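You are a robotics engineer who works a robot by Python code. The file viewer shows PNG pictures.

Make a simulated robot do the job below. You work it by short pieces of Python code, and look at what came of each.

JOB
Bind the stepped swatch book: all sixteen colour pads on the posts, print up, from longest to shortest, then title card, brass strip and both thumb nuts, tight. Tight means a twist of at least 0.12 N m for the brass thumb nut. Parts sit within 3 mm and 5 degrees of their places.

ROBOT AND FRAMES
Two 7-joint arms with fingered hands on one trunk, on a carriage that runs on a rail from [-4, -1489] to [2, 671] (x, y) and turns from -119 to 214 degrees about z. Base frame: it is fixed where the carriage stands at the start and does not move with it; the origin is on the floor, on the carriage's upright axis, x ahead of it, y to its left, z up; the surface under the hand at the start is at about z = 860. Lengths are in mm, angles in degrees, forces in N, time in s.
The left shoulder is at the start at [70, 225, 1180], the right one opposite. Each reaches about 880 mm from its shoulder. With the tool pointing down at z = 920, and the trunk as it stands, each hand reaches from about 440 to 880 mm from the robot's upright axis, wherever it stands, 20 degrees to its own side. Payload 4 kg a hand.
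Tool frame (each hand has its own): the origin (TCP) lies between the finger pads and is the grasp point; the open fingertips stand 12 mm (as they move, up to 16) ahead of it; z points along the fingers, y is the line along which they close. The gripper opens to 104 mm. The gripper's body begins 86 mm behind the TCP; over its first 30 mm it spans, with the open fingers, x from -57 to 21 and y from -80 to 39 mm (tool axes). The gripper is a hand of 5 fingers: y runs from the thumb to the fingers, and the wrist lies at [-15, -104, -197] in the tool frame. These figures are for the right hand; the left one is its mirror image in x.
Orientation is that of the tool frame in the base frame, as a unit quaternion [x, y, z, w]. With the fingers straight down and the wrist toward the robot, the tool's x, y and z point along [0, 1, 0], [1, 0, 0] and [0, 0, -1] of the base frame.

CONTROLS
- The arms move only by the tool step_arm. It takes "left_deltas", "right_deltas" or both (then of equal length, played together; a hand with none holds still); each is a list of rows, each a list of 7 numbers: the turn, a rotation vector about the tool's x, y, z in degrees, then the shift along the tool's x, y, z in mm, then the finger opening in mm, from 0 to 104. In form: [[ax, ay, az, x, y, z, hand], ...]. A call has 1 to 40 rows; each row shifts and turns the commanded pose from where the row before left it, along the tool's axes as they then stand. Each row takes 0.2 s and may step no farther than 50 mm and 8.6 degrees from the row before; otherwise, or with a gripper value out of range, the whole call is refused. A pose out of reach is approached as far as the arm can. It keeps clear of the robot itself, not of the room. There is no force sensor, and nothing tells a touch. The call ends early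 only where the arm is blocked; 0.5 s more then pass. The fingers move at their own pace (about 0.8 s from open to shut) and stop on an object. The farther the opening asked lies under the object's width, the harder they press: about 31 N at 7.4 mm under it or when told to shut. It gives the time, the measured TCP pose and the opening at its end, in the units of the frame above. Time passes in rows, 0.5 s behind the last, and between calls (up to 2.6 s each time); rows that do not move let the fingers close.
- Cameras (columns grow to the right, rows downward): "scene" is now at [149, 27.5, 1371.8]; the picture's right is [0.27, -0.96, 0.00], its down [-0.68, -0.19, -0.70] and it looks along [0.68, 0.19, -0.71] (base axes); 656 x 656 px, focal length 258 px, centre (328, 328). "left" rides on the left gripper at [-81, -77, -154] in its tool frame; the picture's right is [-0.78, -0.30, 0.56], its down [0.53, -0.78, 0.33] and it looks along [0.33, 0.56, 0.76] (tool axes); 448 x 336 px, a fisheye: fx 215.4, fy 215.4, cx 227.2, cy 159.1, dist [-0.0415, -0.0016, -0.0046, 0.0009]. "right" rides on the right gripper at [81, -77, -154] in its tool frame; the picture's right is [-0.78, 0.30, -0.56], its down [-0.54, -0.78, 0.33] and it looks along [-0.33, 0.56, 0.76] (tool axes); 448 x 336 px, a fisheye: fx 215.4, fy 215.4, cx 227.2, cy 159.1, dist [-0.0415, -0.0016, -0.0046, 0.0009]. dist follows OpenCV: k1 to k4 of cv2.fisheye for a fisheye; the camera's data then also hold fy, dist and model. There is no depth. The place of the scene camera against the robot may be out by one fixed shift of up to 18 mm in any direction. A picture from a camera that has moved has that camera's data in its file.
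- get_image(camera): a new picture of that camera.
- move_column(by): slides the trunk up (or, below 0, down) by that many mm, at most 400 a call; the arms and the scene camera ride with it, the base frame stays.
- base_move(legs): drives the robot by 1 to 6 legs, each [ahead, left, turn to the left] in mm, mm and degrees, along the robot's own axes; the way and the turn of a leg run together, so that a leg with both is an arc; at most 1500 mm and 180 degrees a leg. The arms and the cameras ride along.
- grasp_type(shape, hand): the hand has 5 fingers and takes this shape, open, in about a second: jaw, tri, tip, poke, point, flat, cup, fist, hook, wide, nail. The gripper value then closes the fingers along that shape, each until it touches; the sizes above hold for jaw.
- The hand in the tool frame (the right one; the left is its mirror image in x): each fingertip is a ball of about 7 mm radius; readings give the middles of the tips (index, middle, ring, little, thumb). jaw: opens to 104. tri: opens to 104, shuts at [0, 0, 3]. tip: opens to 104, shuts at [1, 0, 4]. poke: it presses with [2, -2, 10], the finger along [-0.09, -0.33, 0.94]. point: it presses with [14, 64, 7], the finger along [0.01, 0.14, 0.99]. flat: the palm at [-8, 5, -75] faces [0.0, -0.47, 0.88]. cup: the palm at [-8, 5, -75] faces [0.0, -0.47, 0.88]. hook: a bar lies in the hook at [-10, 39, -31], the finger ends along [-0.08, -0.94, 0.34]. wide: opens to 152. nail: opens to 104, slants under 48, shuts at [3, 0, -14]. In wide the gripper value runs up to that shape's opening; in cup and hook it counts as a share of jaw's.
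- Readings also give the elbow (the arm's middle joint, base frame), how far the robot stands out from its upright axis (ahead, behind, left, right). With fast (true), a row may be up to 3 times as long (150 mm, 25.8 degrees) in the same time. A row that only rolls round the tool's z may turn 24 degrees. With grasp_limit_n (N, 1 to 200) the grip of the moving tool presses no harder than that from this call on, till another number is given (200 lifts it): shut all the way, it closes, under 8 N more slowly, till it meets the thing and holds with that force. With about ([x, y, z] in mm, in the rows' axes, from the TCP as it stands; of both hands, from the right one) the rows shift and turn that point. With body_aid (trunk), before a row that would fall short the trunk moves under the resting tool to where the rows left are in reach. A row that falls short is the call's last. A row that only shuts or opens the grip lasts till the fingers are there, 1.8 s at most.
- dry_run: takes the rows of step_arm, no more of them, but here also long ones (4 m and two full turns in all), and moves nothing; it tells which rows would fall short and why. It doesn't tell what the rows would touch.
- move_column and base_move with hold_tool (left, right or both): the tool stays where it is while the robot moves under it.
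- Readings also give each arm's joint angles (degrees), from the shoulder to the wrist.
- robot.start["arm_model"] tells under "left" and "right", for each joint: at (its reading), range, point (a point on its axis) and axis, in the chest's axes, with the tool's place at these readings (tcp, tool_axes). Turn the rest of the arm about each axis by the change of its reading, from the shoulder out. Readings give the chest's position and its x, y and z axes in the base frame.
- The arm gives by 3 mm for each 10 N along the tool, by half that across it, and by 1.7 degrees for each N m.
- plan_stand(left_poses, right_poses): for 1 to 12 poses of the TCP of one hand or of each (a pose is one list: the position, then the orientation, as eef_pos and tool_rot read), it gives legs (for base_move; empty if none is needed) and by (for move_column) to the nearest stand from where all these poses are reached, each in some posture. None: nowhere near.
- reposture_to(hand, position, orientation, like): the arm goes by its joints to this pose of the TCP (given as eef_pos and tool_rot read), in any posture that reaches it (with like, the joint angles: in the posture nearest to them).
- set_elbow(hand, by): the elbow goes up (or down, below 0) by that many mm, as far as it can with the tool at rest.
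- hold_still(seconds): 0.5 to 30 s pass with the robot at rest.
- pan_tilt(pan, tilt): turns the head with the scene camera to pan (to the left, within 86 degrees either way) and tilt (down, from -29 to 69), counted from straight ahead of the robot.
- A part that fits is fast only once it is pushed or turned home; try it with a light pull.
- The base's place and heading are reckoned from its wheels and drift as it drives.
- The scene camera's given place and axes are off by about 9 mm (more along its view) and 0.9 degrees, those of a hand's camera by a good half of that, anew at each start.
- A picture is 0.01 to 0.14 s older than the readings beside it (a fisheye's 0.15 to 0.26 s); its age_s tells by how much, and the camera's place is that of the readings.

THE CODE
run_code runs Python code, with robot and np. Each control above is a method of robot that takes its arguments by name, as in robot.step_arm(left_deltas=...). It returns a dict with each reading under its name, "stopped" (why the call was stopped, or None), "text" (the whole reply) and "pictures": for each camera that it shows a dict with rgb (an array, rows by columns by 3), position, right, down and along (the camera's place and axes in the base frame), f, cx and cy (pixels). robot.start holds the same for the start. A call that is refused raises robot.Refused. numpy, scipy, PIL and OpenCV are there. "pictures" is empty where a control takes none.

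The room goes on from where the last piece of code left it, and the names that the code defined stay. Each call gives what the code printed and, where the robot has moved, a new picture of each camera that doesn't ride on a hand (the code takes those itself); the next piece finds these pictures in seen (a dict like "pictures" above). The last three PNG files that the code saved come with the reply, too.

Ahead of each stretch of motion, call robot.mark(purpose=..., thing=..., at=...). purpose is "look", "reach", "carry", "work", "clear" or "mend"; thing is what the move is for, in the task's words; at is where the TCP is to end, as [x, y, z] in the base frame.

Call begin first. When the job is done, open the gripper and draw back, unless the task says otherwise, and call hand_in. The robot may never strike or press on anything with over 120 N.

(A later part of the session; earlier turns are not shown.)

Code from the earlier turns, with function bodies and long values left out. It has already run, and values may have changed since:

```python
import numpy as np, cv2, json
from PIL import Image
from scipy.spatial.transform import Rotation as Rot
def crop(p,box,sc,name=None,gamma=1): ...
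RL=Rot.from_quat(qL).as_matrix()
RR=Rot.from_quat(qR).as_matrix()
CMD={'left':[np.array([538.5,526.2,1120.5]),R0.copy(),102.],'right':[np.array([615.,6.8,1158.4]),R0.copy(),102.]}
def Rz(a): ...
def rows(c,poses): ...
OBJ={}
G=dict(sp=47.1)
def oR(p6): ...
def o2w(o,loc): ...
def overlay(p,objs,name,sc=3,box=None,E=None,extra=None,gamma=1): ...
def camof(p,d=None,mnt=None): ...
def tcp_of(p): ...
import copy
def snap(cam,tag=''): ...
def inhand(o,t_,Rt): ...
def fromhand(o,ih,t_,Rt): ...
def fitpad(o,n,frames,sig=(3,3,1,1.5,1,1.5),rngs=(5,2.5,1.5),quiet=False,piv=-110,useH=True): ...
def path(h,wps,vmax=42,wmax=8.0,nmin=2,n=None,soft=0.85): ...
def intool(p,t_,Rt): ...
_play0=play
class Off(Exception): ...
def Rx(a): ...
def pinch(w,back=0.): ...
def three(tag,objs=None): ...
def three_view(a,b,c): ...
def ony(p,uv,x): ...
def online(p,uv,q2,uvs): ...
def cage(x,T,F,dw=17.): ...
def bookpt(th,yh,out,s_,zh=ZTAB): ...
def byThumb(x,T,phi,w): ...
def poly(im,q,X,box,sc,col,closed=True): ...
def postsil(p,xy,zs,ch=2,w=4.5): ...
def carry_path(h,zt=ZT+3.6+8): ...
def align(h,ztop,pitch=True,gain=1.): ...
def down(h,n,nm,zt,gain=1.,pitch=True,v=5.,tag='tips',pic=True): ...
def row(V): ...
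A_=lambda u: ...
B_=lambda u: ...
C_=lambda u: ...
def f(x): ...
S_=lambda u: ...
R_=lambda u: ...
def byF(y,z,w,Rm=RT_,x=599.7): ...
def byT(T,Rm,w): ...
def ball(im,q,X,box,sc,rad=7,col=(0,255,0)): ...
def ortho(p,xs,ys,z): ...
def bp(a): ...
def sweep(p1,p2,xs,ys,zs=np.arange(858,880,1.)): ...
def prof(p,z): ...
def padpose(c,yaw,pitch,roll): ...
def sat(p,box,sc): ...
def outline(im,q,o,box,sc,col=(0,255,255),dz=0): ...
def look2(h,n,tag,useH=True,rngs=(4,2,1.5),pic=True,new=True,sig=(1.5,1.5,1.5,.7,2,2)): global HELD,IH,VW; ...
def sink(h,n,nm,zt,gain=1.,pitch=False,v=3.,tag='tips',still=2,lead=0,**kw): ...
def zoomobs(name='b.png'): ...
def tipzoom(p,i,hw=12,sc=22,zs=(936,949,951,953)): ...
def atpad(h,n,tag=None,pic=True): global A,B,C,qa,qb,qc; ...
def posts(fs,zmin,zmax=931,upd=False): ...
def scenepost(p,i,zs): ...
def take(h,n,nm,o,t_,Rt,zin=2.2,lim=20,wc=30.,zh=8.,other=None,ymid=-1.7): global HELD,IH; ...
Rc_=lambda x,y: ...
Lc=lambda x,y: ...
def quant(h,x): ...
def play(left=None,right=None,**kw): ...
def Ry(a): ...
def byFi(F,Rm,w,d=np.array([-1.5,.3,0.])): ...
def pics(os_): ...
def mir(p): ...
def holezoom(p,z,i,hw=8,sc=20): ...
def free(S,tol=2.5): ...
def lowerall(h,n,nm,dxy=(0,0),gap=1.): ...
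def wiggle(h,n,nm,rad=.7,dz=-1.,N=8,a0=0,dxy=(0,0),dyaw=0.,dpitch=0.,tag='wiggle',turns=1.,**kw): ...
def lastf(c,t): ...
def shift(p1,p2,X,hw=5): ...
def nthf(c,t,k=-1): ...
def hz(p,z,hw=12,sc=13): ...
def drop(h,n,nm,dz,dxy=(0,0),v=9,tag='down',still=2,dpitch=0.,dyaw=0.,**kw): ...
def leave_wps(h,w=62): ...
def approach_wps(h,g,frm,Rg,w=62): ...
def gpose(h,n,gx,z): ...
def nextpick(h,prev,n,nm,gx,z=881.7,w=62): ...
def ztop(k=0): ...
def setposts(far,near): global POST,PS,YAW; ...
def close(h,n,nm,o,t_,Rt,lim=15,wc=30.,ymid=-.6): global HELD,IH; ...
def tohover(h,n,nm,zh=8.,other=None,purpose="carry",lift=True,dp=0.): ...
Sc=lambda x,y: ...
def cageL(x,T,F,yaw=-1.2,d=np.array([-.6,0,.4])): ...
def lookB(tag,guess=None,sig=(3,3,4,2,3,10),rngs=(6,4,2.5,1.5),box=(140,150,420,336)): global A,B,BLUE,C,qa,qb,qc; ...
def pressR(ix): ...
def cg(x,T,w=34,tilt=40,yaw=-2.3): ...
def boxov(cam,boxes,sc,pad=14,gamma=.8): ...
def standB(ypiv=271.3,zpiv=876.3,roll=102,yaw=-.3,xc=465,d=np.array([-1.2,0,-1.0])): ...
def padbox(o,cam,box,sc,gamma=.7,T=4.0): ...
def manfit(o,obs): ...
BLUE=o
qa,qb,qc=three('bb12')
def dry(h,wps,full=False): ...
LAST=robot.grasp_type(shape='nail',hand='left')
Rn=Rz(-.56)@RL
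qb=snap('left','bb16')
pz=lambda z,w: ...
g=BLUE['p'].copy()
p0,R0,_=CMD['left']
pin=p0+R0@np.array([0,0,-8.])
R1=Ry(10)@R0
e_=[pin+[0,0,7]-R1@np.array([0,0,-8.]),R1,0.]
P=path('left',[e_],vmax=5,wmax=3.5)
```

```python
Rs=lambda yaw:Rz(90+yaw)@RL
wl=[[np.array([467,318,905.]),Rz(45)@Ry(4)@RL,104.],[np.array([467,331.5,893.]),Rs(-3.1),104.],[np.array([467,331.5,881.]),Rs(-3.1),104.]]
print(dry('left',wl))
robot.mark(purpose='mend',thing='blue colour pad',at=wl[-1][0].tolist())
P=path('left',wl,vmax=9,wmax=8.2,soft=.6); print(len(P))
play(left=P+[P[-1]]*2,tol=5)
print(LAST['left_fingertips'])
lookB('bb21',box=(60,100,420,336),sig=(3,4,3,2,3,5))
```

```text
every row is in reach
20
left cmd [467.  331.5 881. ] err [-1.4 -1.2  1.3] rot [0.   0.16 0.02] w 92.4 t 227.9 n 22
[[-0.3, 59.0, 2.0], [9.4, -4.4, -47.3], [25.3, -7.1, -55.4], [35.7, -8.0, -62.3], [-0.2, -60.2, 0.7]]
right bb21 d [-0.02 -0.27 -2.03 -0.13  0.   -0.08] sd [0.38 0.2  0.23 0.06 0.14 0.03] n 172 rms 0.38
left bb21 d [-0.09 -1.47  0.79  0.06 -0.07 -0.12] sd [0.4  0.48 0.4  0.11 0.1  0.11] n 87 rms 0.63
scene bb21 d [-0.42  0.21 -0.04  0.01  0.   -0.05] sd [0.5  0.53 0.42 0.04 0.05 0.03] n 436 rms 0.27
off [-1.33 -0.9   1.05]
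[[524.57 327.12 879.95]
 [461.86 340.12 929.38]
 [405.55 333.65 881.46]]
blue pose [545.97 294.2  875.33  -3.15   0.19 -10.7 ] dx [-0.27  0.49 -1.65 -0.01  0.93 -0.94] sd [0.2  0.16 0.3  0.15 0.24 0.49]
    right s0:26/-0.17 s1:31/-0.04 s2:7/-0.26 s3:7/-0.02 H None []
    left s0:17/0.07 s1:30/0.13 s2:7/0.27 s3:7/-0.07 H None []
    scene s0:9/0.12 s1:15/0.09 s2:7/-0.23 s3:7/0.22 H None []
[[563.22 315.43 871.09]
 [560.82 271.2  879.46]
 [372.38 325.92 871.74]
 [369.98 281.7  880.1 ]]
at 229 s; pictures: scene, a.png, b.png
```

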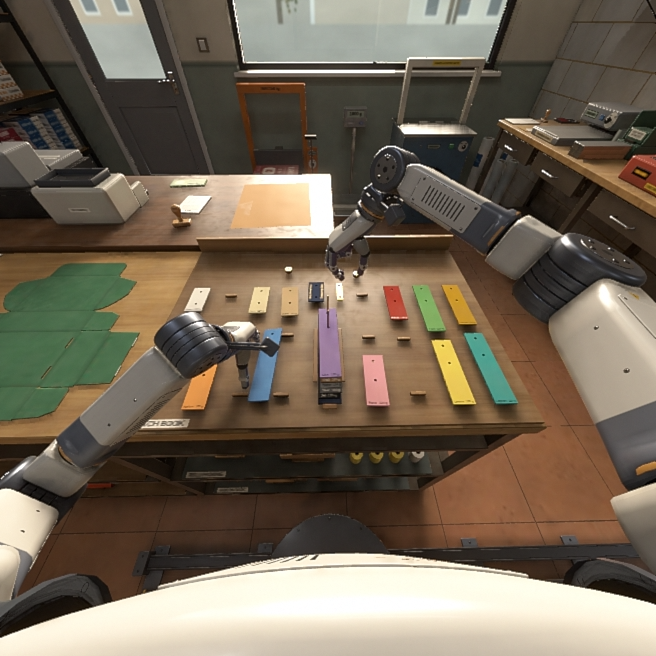

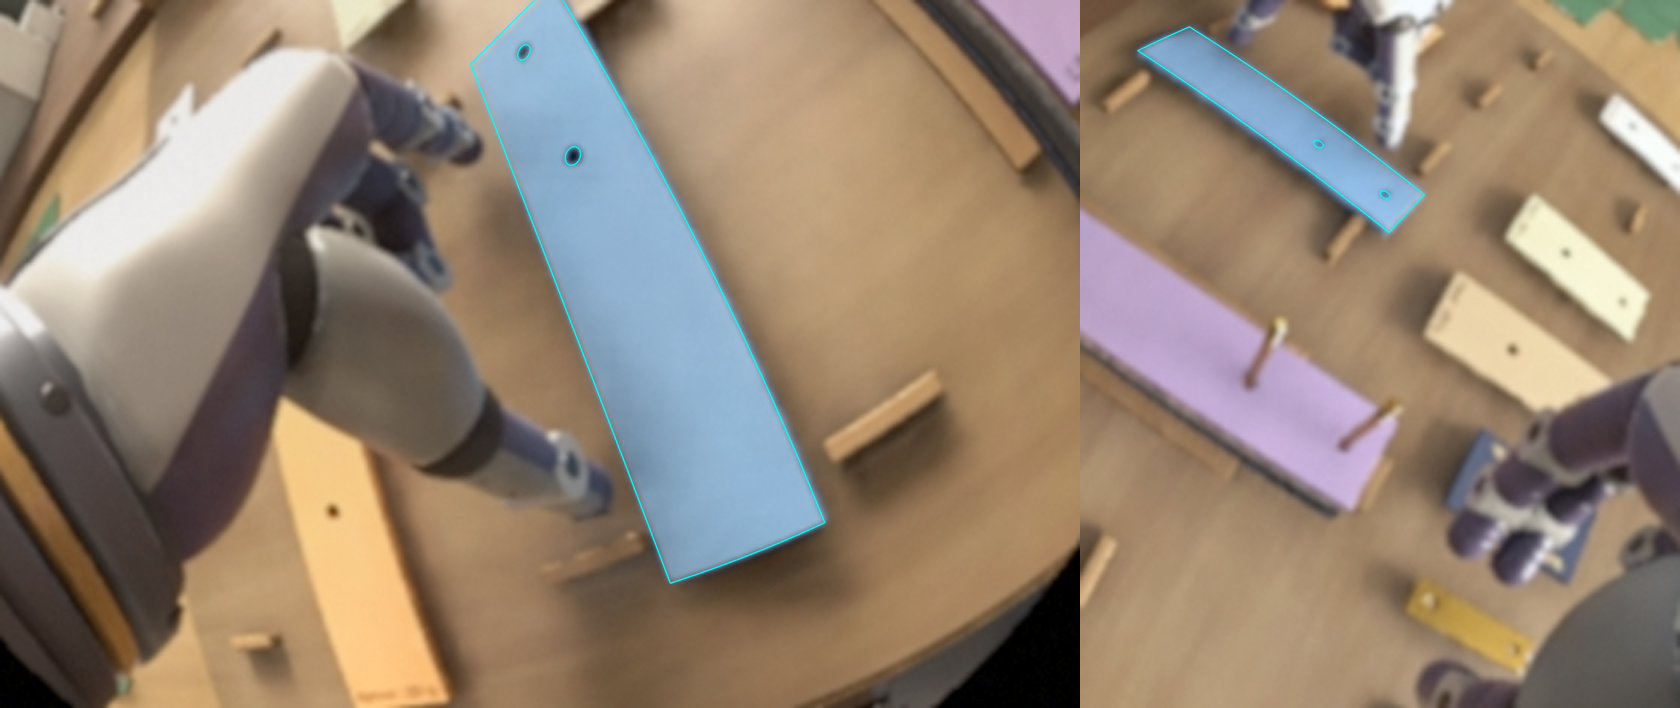

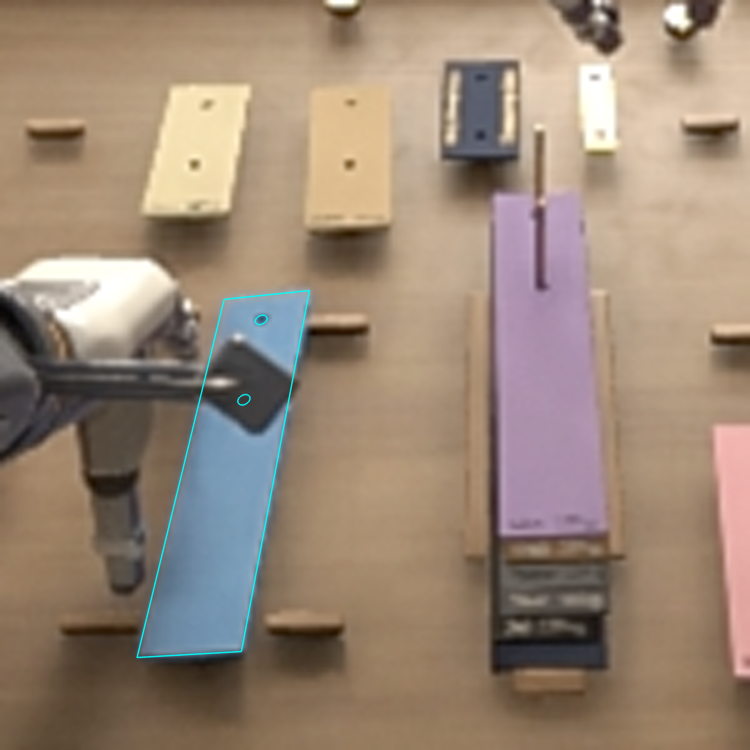

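```python
Rq=lambda yaw:Ry(-.5)@Rs(yaw)
wl=[[np.array([467,329.5,877.8]),Rq(-3.3),104.],[np.array([467,316,877.8]),Rq(-3.4),104.],[np.array([467,294.5,877.8]),Rq(-.4),104.]]
robot.mark(purpose='mend',thing='blue colour pad',at=wl[-1][0].tolist())
P=path('left',wl,vmax=4.5,wmax=3,soft=.4); print(len(P))
play(left=P+[P[-1]],tol=6)
print(LAST['left_fingertips'])
lookB('bb22',guess=[545,268,882,-.4,0,-28],box=(60,60,420,336),sig=(3,4,3,2,3,12))
```

```text
13
left cmd [467.  294.5 877.8] err [-0.7  0.1  2.5] rot [ 0.08 -0.07 -0.  ] w 93.7 t 232.5 n 14
[[-0.1, 58.3, 2.1], [9.4, -4.4, -47.3], [25.3, -7.1, -55.4], [35.7, -8.0, -62.3], [1.3, -57.6, 1.4]]
right bb22 d [-0.68  0.   -2.07 -0.12  0.06 -0.04] sd [0.36 0.2  0.23 0.06 0.13 0.03] n 181 rms 0.38
left bb22 d [ 0.28 -1.73  0.44  0.03  0.13 -0.06] sd [0.4  0.44 0.26 0.13 0.07 0.09] n 80 rms 0.47
scene bb22 d [-0.22  0.35  0.24  0.01  0.03 -0.06] sd [0.54 0.56 0.53 0.04 0.06 0.04] n 409 rms 0.25
off [-0.26  0.2   2.15]
[[525.05 294.17 878.33]
 [462.02 304.01 927.24]
 [409.17 296.44 878.07]]
blue pose [547.51 271.19 880.47  -0.26   0.05 -21.67] dx [ 2.5   3.   -1.45  0.14  0.05  6.33] sd [0.18 0.22 0.36 0.18 0.26 0.44]
    right s0:22/-0.03 s1:31/-0.31 s2:6/0.09 s3:7/-0.30 H None []
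    left s0:4/-0.04 s1:31/-0.07 s2:7/-0.05 s3:7/0.08 H None []
    scene s0:3/-0.24 s1:12/0.45 s2:5/-0.22 s3:7/0.10 H None []
[[563.67 292.06 872.14]
 [563.49 250.17 888.78]
 [372.55 292.93 872.31]
 [372.37 251.04 888.96]]
at 234 s; pictures: scene, a.png, b.png
```

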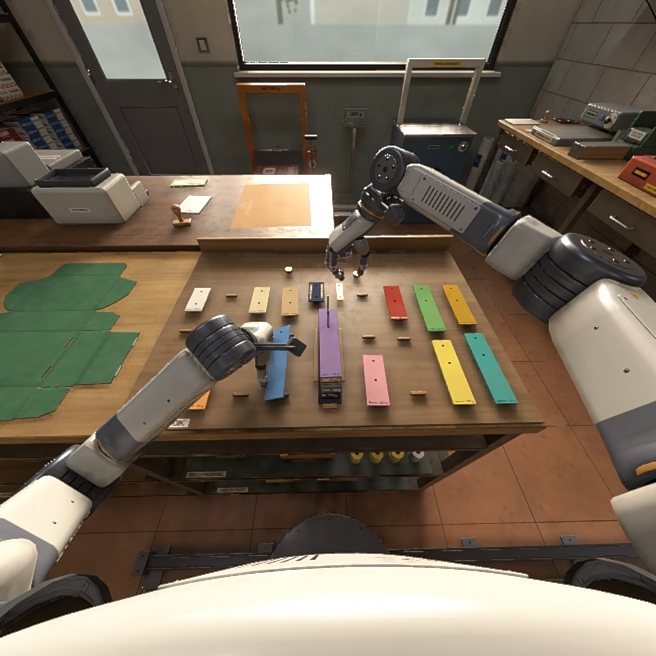

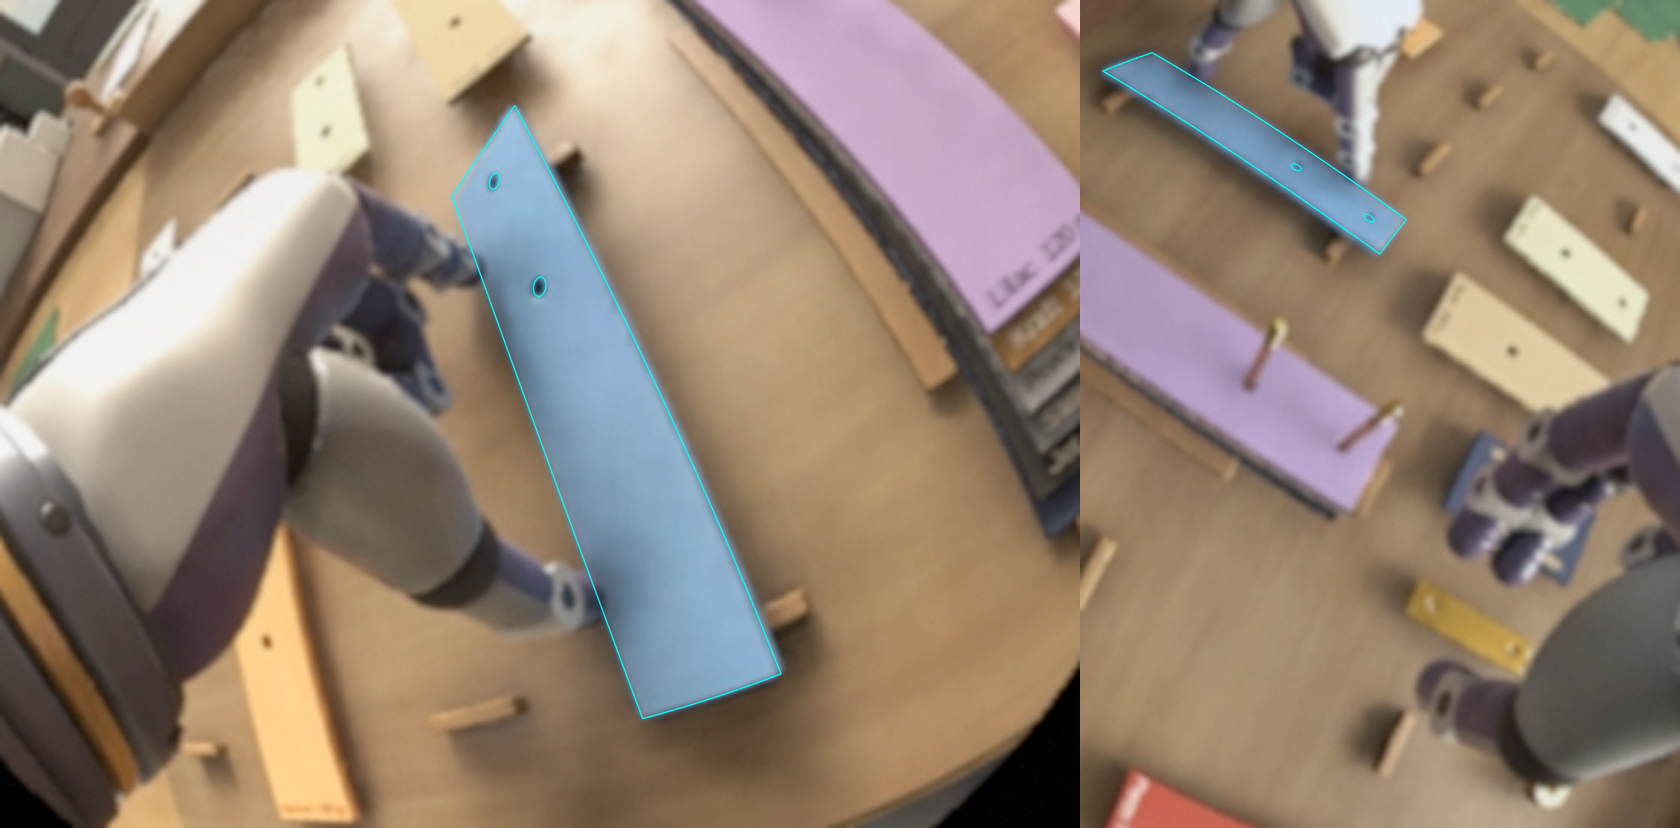

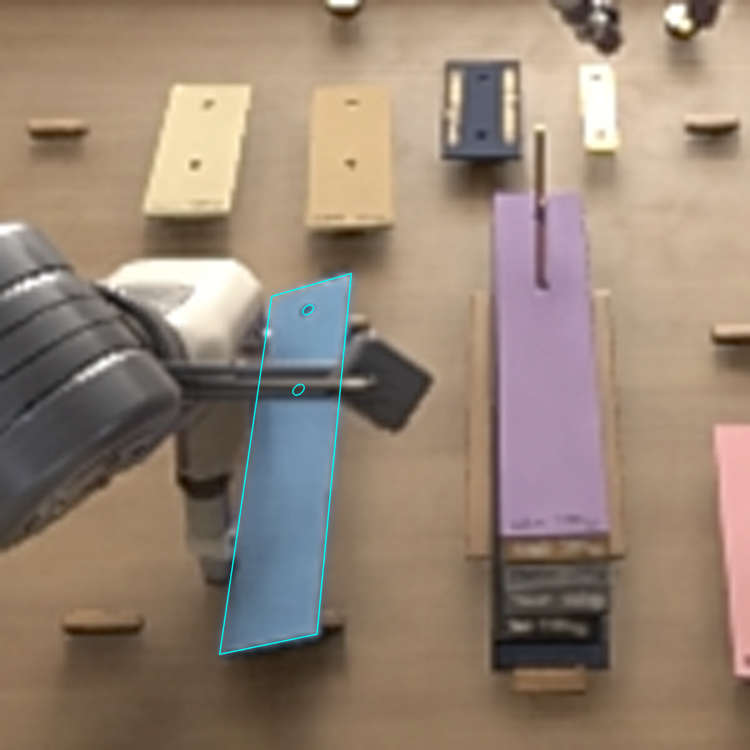

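```python
wl=[[np.array([467,300.5,878.0]),Rq(-.1),104.],[np.array([467,301,875.8]),Rq(0),104.],[np.array([467,292.3,875.8]),Rq(0),104.]]
robot.mark(purpose='mend',thing='blue colour pad',at=wl[-1][0].tolist())
P=[[np.array([467,y,z]),Rq(0),104.] for y,z in((297.5,878),(301,877.3),(301,875.8),(298,875.8),(295,875.8),(292.3,875.8),(292.0,875.8),(296,878),(303,886),(308,897),(310,902))]
play(left=P+[P[-1]],tol=6)
lookB('bb23',guess=[547,264.5,880,-.3,0,0],box=(60,60,420,336),sig=(3,4,3,2,3,12))
```

```text
left cmd [467. 310. 902.] err [-1.3  0.6  1.8] rot [0.08 0.09 0.  ] w 91.3 t 236.4 n 12
right bb23 d [ 0.   -0.5  -1.07 -0.11 -0.   -0.12] sd [0.38 0.2  0.23 0.06 0.14 0.03] n 172 rms 0.36
left bb23 d [ 0.46 -0.62  0.72  0.05  0.08  0.01] sd [0.24 0.37 0.23 0.13 0.07 0.07] n 95 rms 0.45
scene bb23 d [-0.31  0.33  0.12  0.01  0.01 -0.06] sd [0.52 0.55 0.51 0.04 0.06 0.04] n 401 rms 0.25
off [-0.78 -0.82  1.08]
[[525.04 309.66 901.24]
 [461.46 318.34 950.39]
 [406.74 309.53 900.91]]
blue pose [548.31 267.31 880.05   1.2    0.26   0.37] dx [1.33 0.72 0.42 1.5  0.26 0.37] sd [0.18 0.13 0.29 0.12 0.23 0.71]
    right s0:31/-0.18 s1:31/0.19 s2:7/0.13 s3:7/0.08 H None []
    left s0:31/0.14 s1:31/-0.04 s2:7/0.22 s3:7/0.12 H None []
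    scene s0:15/-0.27 s1:16/0.38 s3:7/-0.21 H None []
[[563.91 290.18 880.12]
 [564.85 245.12 879.83]
 [372.83 286.19 881.  ]
 [373.77 241.13 880.71]]
at 237 s; pictures: scene, a.png, b.png
```

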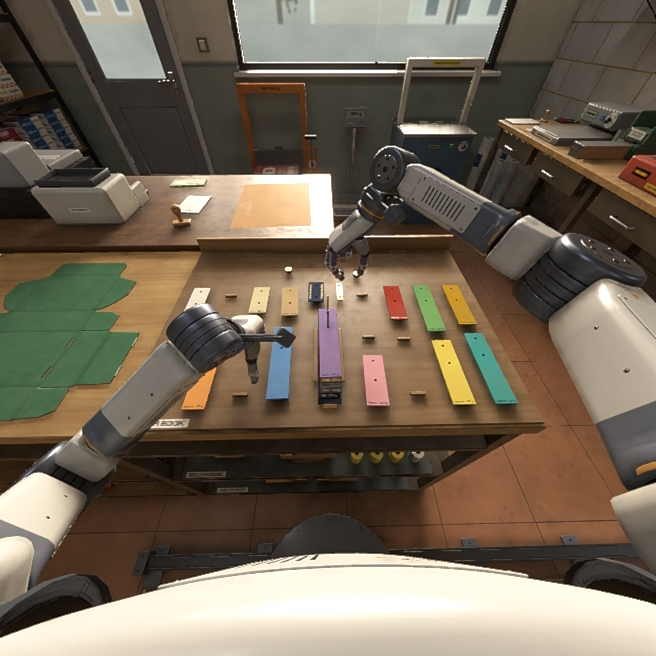

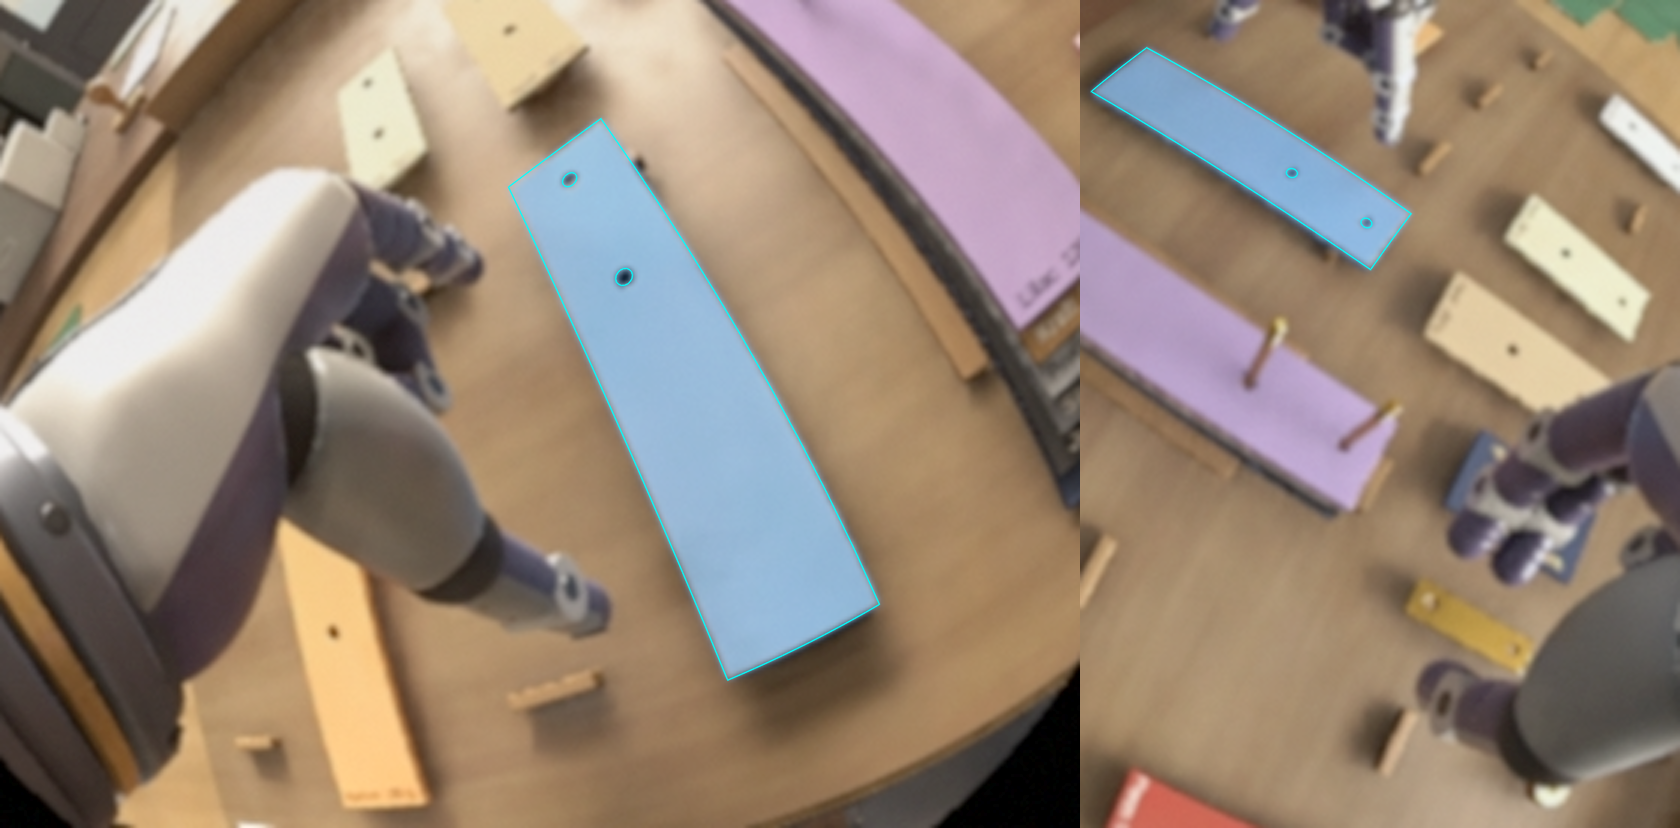

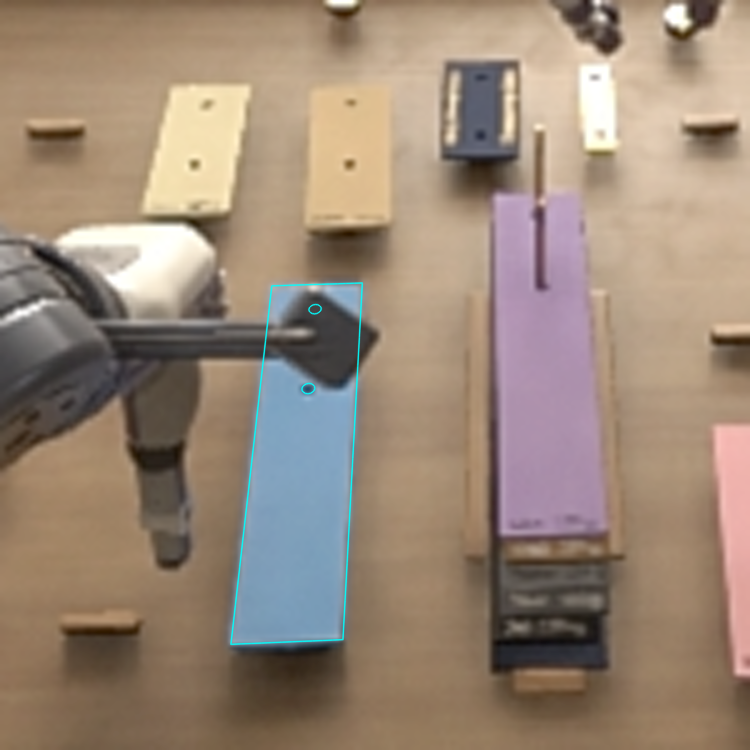

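```python
OBJ['blue']=copy.deepcopy(BLUE); OBJ['blue']['p'][[2,4,5]]=[880,0,0]
g,Rg=gpose('left','blue',67,881.2); print(g)
robot.mark(purpose='mend',thing='blue colour pad',at=g.tolist())
LAST=robot.grasp_type(shape='tri',hand='left'); CMD['left'][2]=104.
wl=[[np.array([474,284,906.]),Rz(45)@RL,62.],[g+[0,0.5,16],Rg,62.],[g,Rg,62.]]
P=path('left',wl,vmax=14,wmax=8.3,soft=.5)
# finish the turn with long rolls about z
print(len(P))
play(left=P+[P[-1]]*2)
o,t_,Rt=atpad('left','blue')
```

```text
[481.66 263.92 880.7 ]
19
left cmd [481.66 263.92 880.7 ] err [-1.06 -0.22  0.3 ] rot [-0.23  0.34  0.06] w 62.6 t 243.2 n 21
right at blue d [-0.27 -0.44 -1.2  -0.12 -0.1  -0.12] sd [0.27 0.2  0.22 0.06 0.08 0.03] n 212 rms 0.35
left at blue d [-0.66 -0.66  1.74  0.21  0.12  0.11] sd [0.16 0.16 0.24 0.07 0.11 0.05] n 123 rms 0.52
scene at blue d [-0.13  0.04 -0.2   0.02  0.   -0.06] sd [0.54 0.59 0.38 0.05 0.05 0.04] n 424 rms 0.27
off [-1.63  0.24  0.88]
blue pose [548.3  267.36 880.08   1.13   0.01   0.04] dx [-0.02  0.18  0.1  -0.07  0.01  0.04] sd [0.18 0.13 0.18 0.16 0.15 0.27]
    right s0:14/-0.07 s1:22/0.02 s2:4/0.14 s3:7/0.19 H None []
    left s0:15/0.28 s1:14/-0.00 s2:1/0.64 s3:7/-0.03 H None []
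    scene s0:24/-0.07 s1:21/0.08 s3:7/0.16 H None []
in hand [68.33 -1.53  1.12]
at 243 s; pictures: scene, a.png
```

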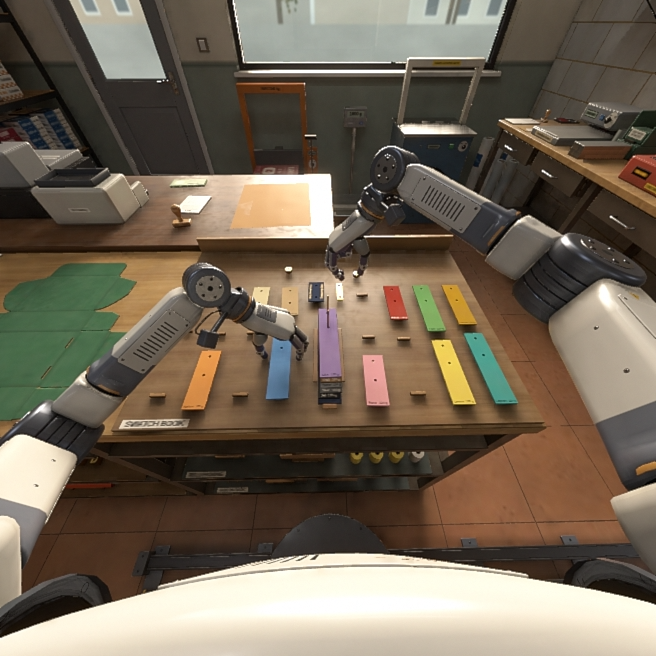

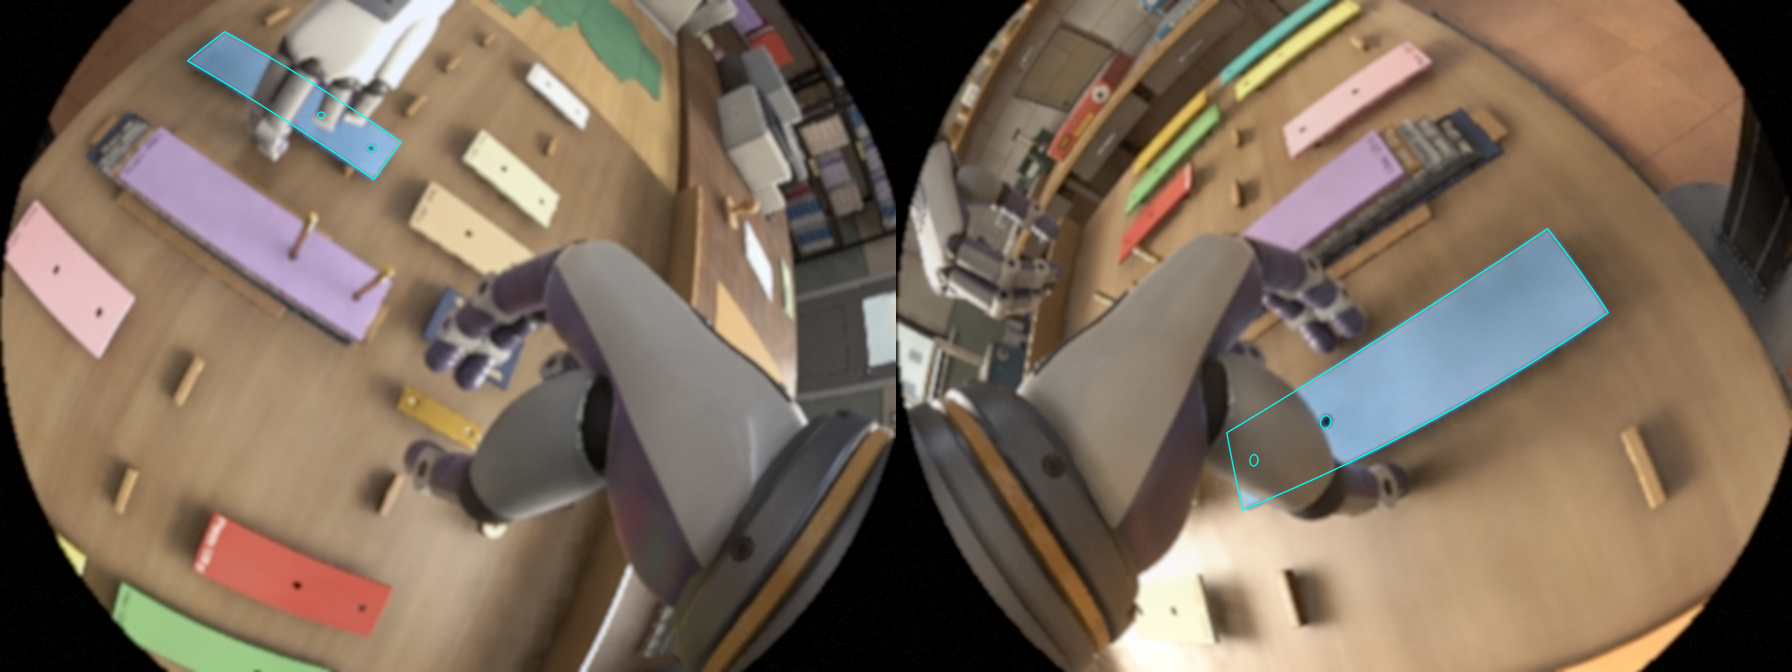

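```python
p0,Rc,w=CMD['left']; p1=p0+[0,0,-.7]
robot.mark(purpose='mend',thing='blue colour pad',at=p1.tolist())
r=play(left=[[p1,Rc,w],[p1,Rc,w],[p1,Rc,30.]],grasp_limit_n=15); print(r['left_fingertips'])
HELD=copy.deepcopy(o); OBJ.pop('blue'); IH=inhand(o,t_+[0,0,-.7],Rt); IH[0][1]=-.6; G['own']='left'
P=path('left',[[p1+[0,0,16],Rc,30.]],vmax=8)
play(left=P+[P[-1]]*2)
S=look2('left','blue','lift',pic=False,sig=(2,2,2,1.5,3,3),useH=False); print(IH[0],Rot.from_matrix(IH[1]).as_euler('ZYX',degrees=True),LAST['left_fingertips'])
Image.fromarray(np.hstack([overlay(camof(VW[0]),[HELD],None,2,gamma=.8),overlay(camof(VW[1]),[HELD],None,2,gamma=.8)])).save('a.png')
```

```text
left cmd [481.66 263.92 880.  ] err [-0.96  0.28  1.4 ] rot [-0.23  0.11  0.18] w 38.7 t 244.3 n 3
[[-8.7, 26.9, 4.1], [8.5, 25.9, 3.8], [25.3, -7.1, -55.4], [36.7, -8.1, -62.1], [0.2, -31.3, 3.1]]
left cmd [481.66 263.92 896.  ] err [-2.06 -0.32  0.4 ] rot [-0.23  0.11  0.18] w 38.1 t 245.6 n 6
off [-1.03  0.25  0.78] [-0.14  0.2   0.05] sd [0.47 0.33 0.37] | by hand: err [-49.28 110.6  -49.44 108.98] z [896.11 896.03]
blue pose [548.02 266.05 898.3    0.67  -1.93   1.02] dx [-0.87  0.16  0.01 -0.3  -1.83  1.1 ] sd [0.2  0.24 0.33 0.2  0.26 0.62]
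    left s0:15/-0.01 s1:14/0.01 s3:7/0.07 H None []
    right s0:14/0.01 s1:22/0.04 s2:7/0.36 s3:7/-0.21 H None []
    scene s0:18/0.01 s1:15/0.02 s3:7/0.02 H None []
FIT err [-50.18 110.4  -50.31 109.04] z [898.3  896.68] edges [36, 50, 40] in-hand move [-0.91  0.18 -2.18] width 38.1
[67.41 -0.42 -1.77] [   0.58    2.13 -178.84] [[-9.1, 24.4, 4.6], [7.9, 24.9, 3.9], [25.0, -5.5, -63.5], [35.8, -7.1, -70.1], [0.6, -29.3, 3.2]]
at 246 s; pictures: scene, a.png
```

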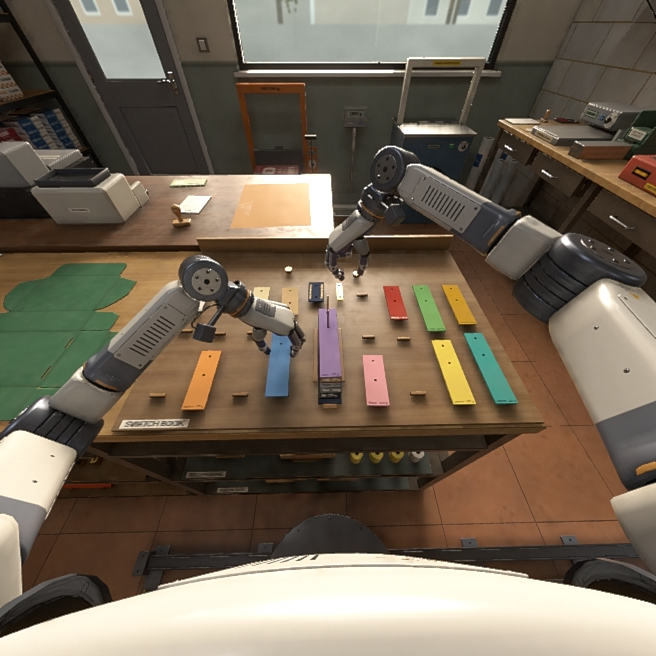

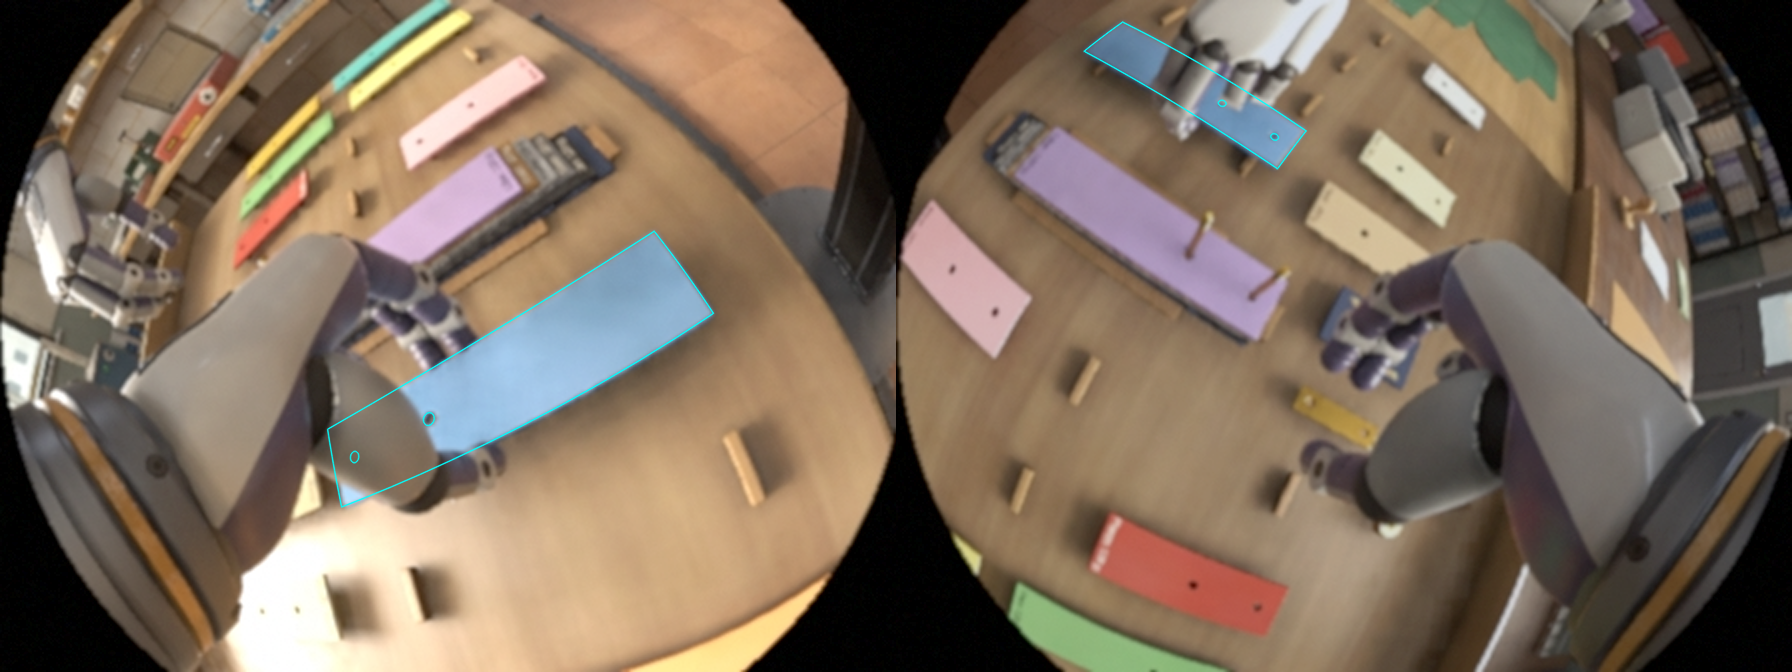

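```python
RLh=Rx(-90)@RL; RRh=Rx(90)@RR
p0,Rc,w=CMD['left']
PL=path('left',[[p0+[2,4,50],Rx(-12)@Rc,w],[np.array([500,290,1115.]),RLh,w]],vmax=24,wmax=7)
PR=path('right',[[np.array([570,140,1040.]),Rx(35)@RR,50.],[np.array([460,250,1116.]),RRh,64.]],vmax=28,wmax=7.5)
print(len(PL),len(PR)); n=max(len(PR),len(PL))
r=robot.dry_run(left_deltas=rows(CMD['left'],PL+[PL[-1]]*(n-len(PL))),right_deltas=rows(CMD['right'],PR+[PR[-1]]*(n-len(PR)))); print(r['text'][:700])
if 'every row' in r['text']:
    robot.mark(purpose='mend',thing='blue colour pad',at=PL[-1][0].tolist())
    play(left=PL+[PL[-1]]*(n-len(PL)+2),right=PR,tol=5)
    print(LAST['left_elbow'],LAST['right_elbow'],LAST['left_fingertips'],LAST['left_width'])
    qa,qb,qc=[snap(c,'ho1') for c in('right','left','scene')]
    o=fromhand(HELD,IH,*tcp_of(qb))
    Image.fromarray(np.hstack([padbox(o,camof(qb),(0,0,448,336),2,.8),padbox(o,camof(qa),(0,0,448,336),2,.8)])).save('a.png')
```

```text
19 20
every row is in reach
left fingertips at the last pose, as now bent (base frame): [[490.0, 286.0, 1140.0], [507.0, 286.0, 1140.0], [524.0, 354.0, 1109.0], [535.0, 360.0, 1108.0], [499.0, 287.0, 1086.0]]
right fingertips at the last pose, as now bent (base frame): [[452.0, 255.0, 1139.0], [469.0, 255.0, 1139.0], [485.0, 196.0, 1110.0], [496.0, 189.0, 1109.0], [460.0, 254.0, 1094.0]]
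left cmd [ 500.  290. 1115.] err [-1.5 -0.1  0.8] rot [-0.08  0.08 -0.08] w 38.2 t 250.2 n 22
right cmd [ 460.  250. 1116.] err [0.5 0.2 1. ] rot [ 0.    0.16 -0.16] w 63.1 t 250.2 n 22
[218.5, 475.9, 886.9] [233.5, -118.7, 885.6] [[-7.0, 25.6, 3.8], [8.8, 25.2, 2.9], [25.0, -3.5, -66.1], [37.8, -5.2, -70.6], [0.6, -29.3, 3.2]] 38.2
at 250 s; pictures: scene, a.png
```

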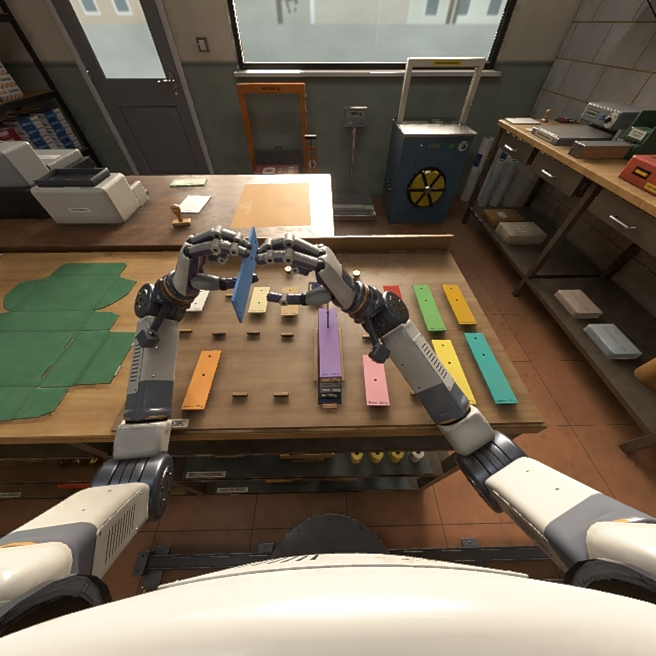

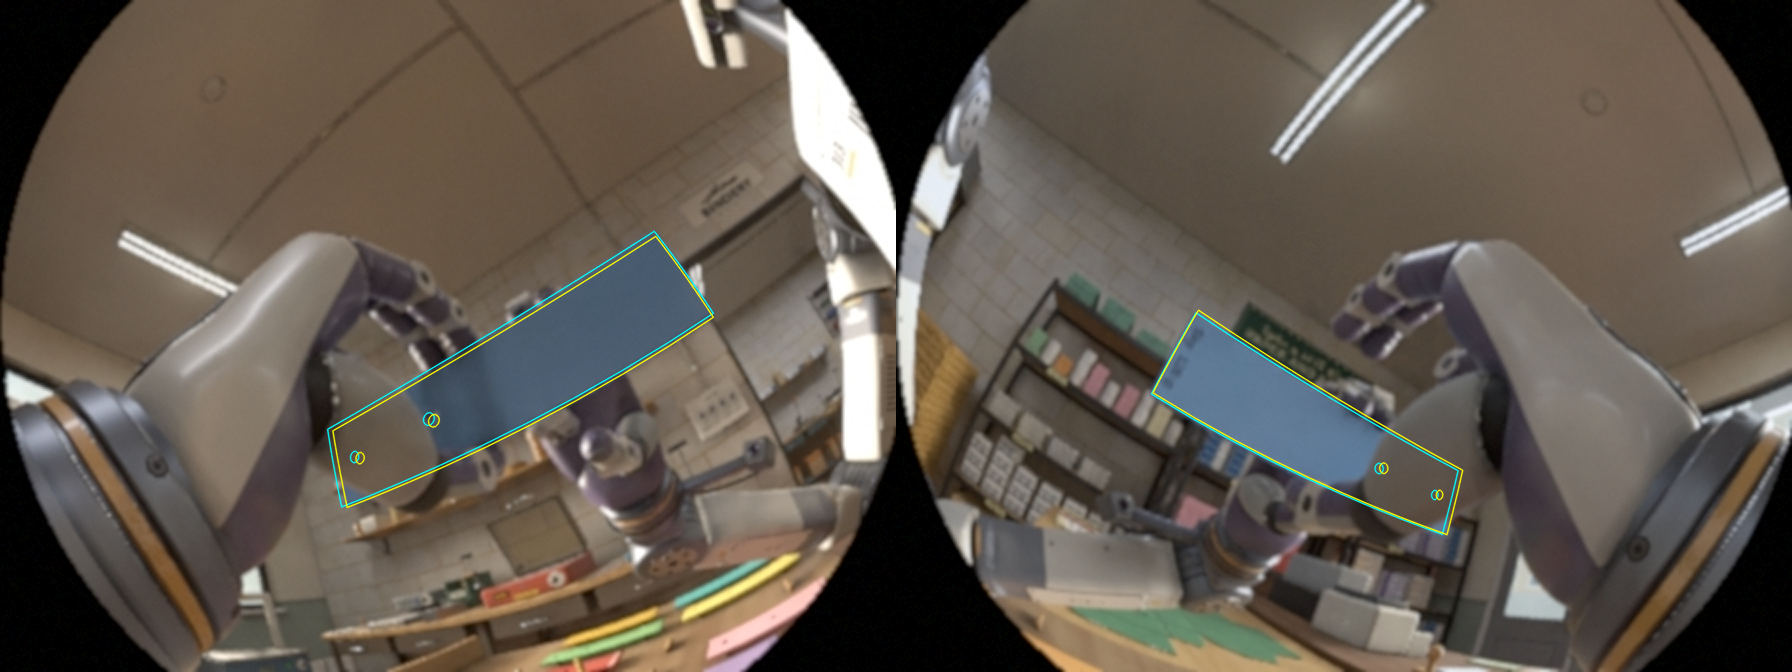

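```python
def flip(o):
    o=copy.deepcopy(o); R_=oR(o['p']); o['p']=np.r_[o['p'][:3]-R_[:,2]*4.0,Rot.from_matrix(R_@Rx(180)).as_euler('ZYX',degrees=True)]; o.pop('M',None); return o
print(qa['d'],qb['d'],qc['d'])
qc['d']=np.array([-.15,.2,-.1,0,0,-.06])
oL=fitpad(o,'blue',[qb],sig=(2,2,2,1.5,2,2),rngs=(3,1.5),useH=False,piv=-80)
tl,Rl=tcp_of(qb); print('left in hand',inhand(oL,tl,Rl)[0],Rot.from_matrix(inhand(oL,tl,Rl)[1]).as_euler('ZYX',degrees=True))
oRt=fitpad(flip(oL),'blue',[qa],sig=(2,2,2,1.5,2,2),rngs=(3,1.5),useH=False,piv=-110)
oS=fitpad(flip(oL),'blue',[qa,qc],sig=(2,2,2,1.5,2,2),rngs=(3,1.5),useH=False,piv=-110)
tr,Rr=tcp_of(qa)
for o_ in (flip(oL),oRt,oS):
    c=o2w(o_,[-109,0,0]); print(Rr.T@(c-tr),Rot.from_matrix(inhand(o_,tr,Rr)[1]@np.diag([-1,1,-1])).as_euler('ZYX',degrees=True))
Image.fromarray(padbox(oS,camof(qc),(190,215,330,335),8,.8)).save('a.png')
Image.fromarray(padbox(oS,camof(qa),(110,130,300,280),6,.8)).save('b.png')
```

```text
[0. 0. 0. 0. 0. 0.] [0. 0. 0. 0. 0. 0.] [0. 0. 0. 0. 0. 0.]
blue pose [ 566.7   289.22 1115.1     0.57   -0.81  -89.99] dx [ 0.29 -0.92 -0.48 -1.31 -0.27 -1.01] sd [0.46 0.81 0.46 0.88 0.48 1.27]
    left s0:16/-0.07 s1:13/0.02 s2:1/0.17 s3:7/0.00 H None []
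left in hand [67.75 -0.53  0.98] [   0.85    0.83 -179.85]
blue pose [ 565.78  287.56 1113.17    1.46   -0.07   89.97] dx [-0.94  0.64 -0.52  0.89  0.73 -0.04] sd [0.43 1.28 0.51 0.74 0.4  1.47]
    right s0:15/-0.01 s1:13/-0.04 s2:1/0.05 s3:7/-0.06 H None []
blue pose [ 565.59  287.27 1113.34    0.59    0.27   88.66] dx [-1.15  2.02  0.31  0.02  1.08 -1.35] sd [0.44 0.24 0.23 0.28 0.3  0.66]
    right s0:14/-0.14 s1:14/-0.50 s2:1/0.45 s3:6/0.22 H None []
    scene s0:14/-0.66 s1:14/-0.09 s3:7/-0.53 H None []
[ 1.36 -3.92 34.81] [-0.85  0.68 -0.  ]
[ 2.3  -4.46 35.46] [-0.12  1.56  0.04]
[ 2.51 -3.63 36.82] [0.23 0.7  1.36]
at 250 s; pictures: a.png, b.png
```

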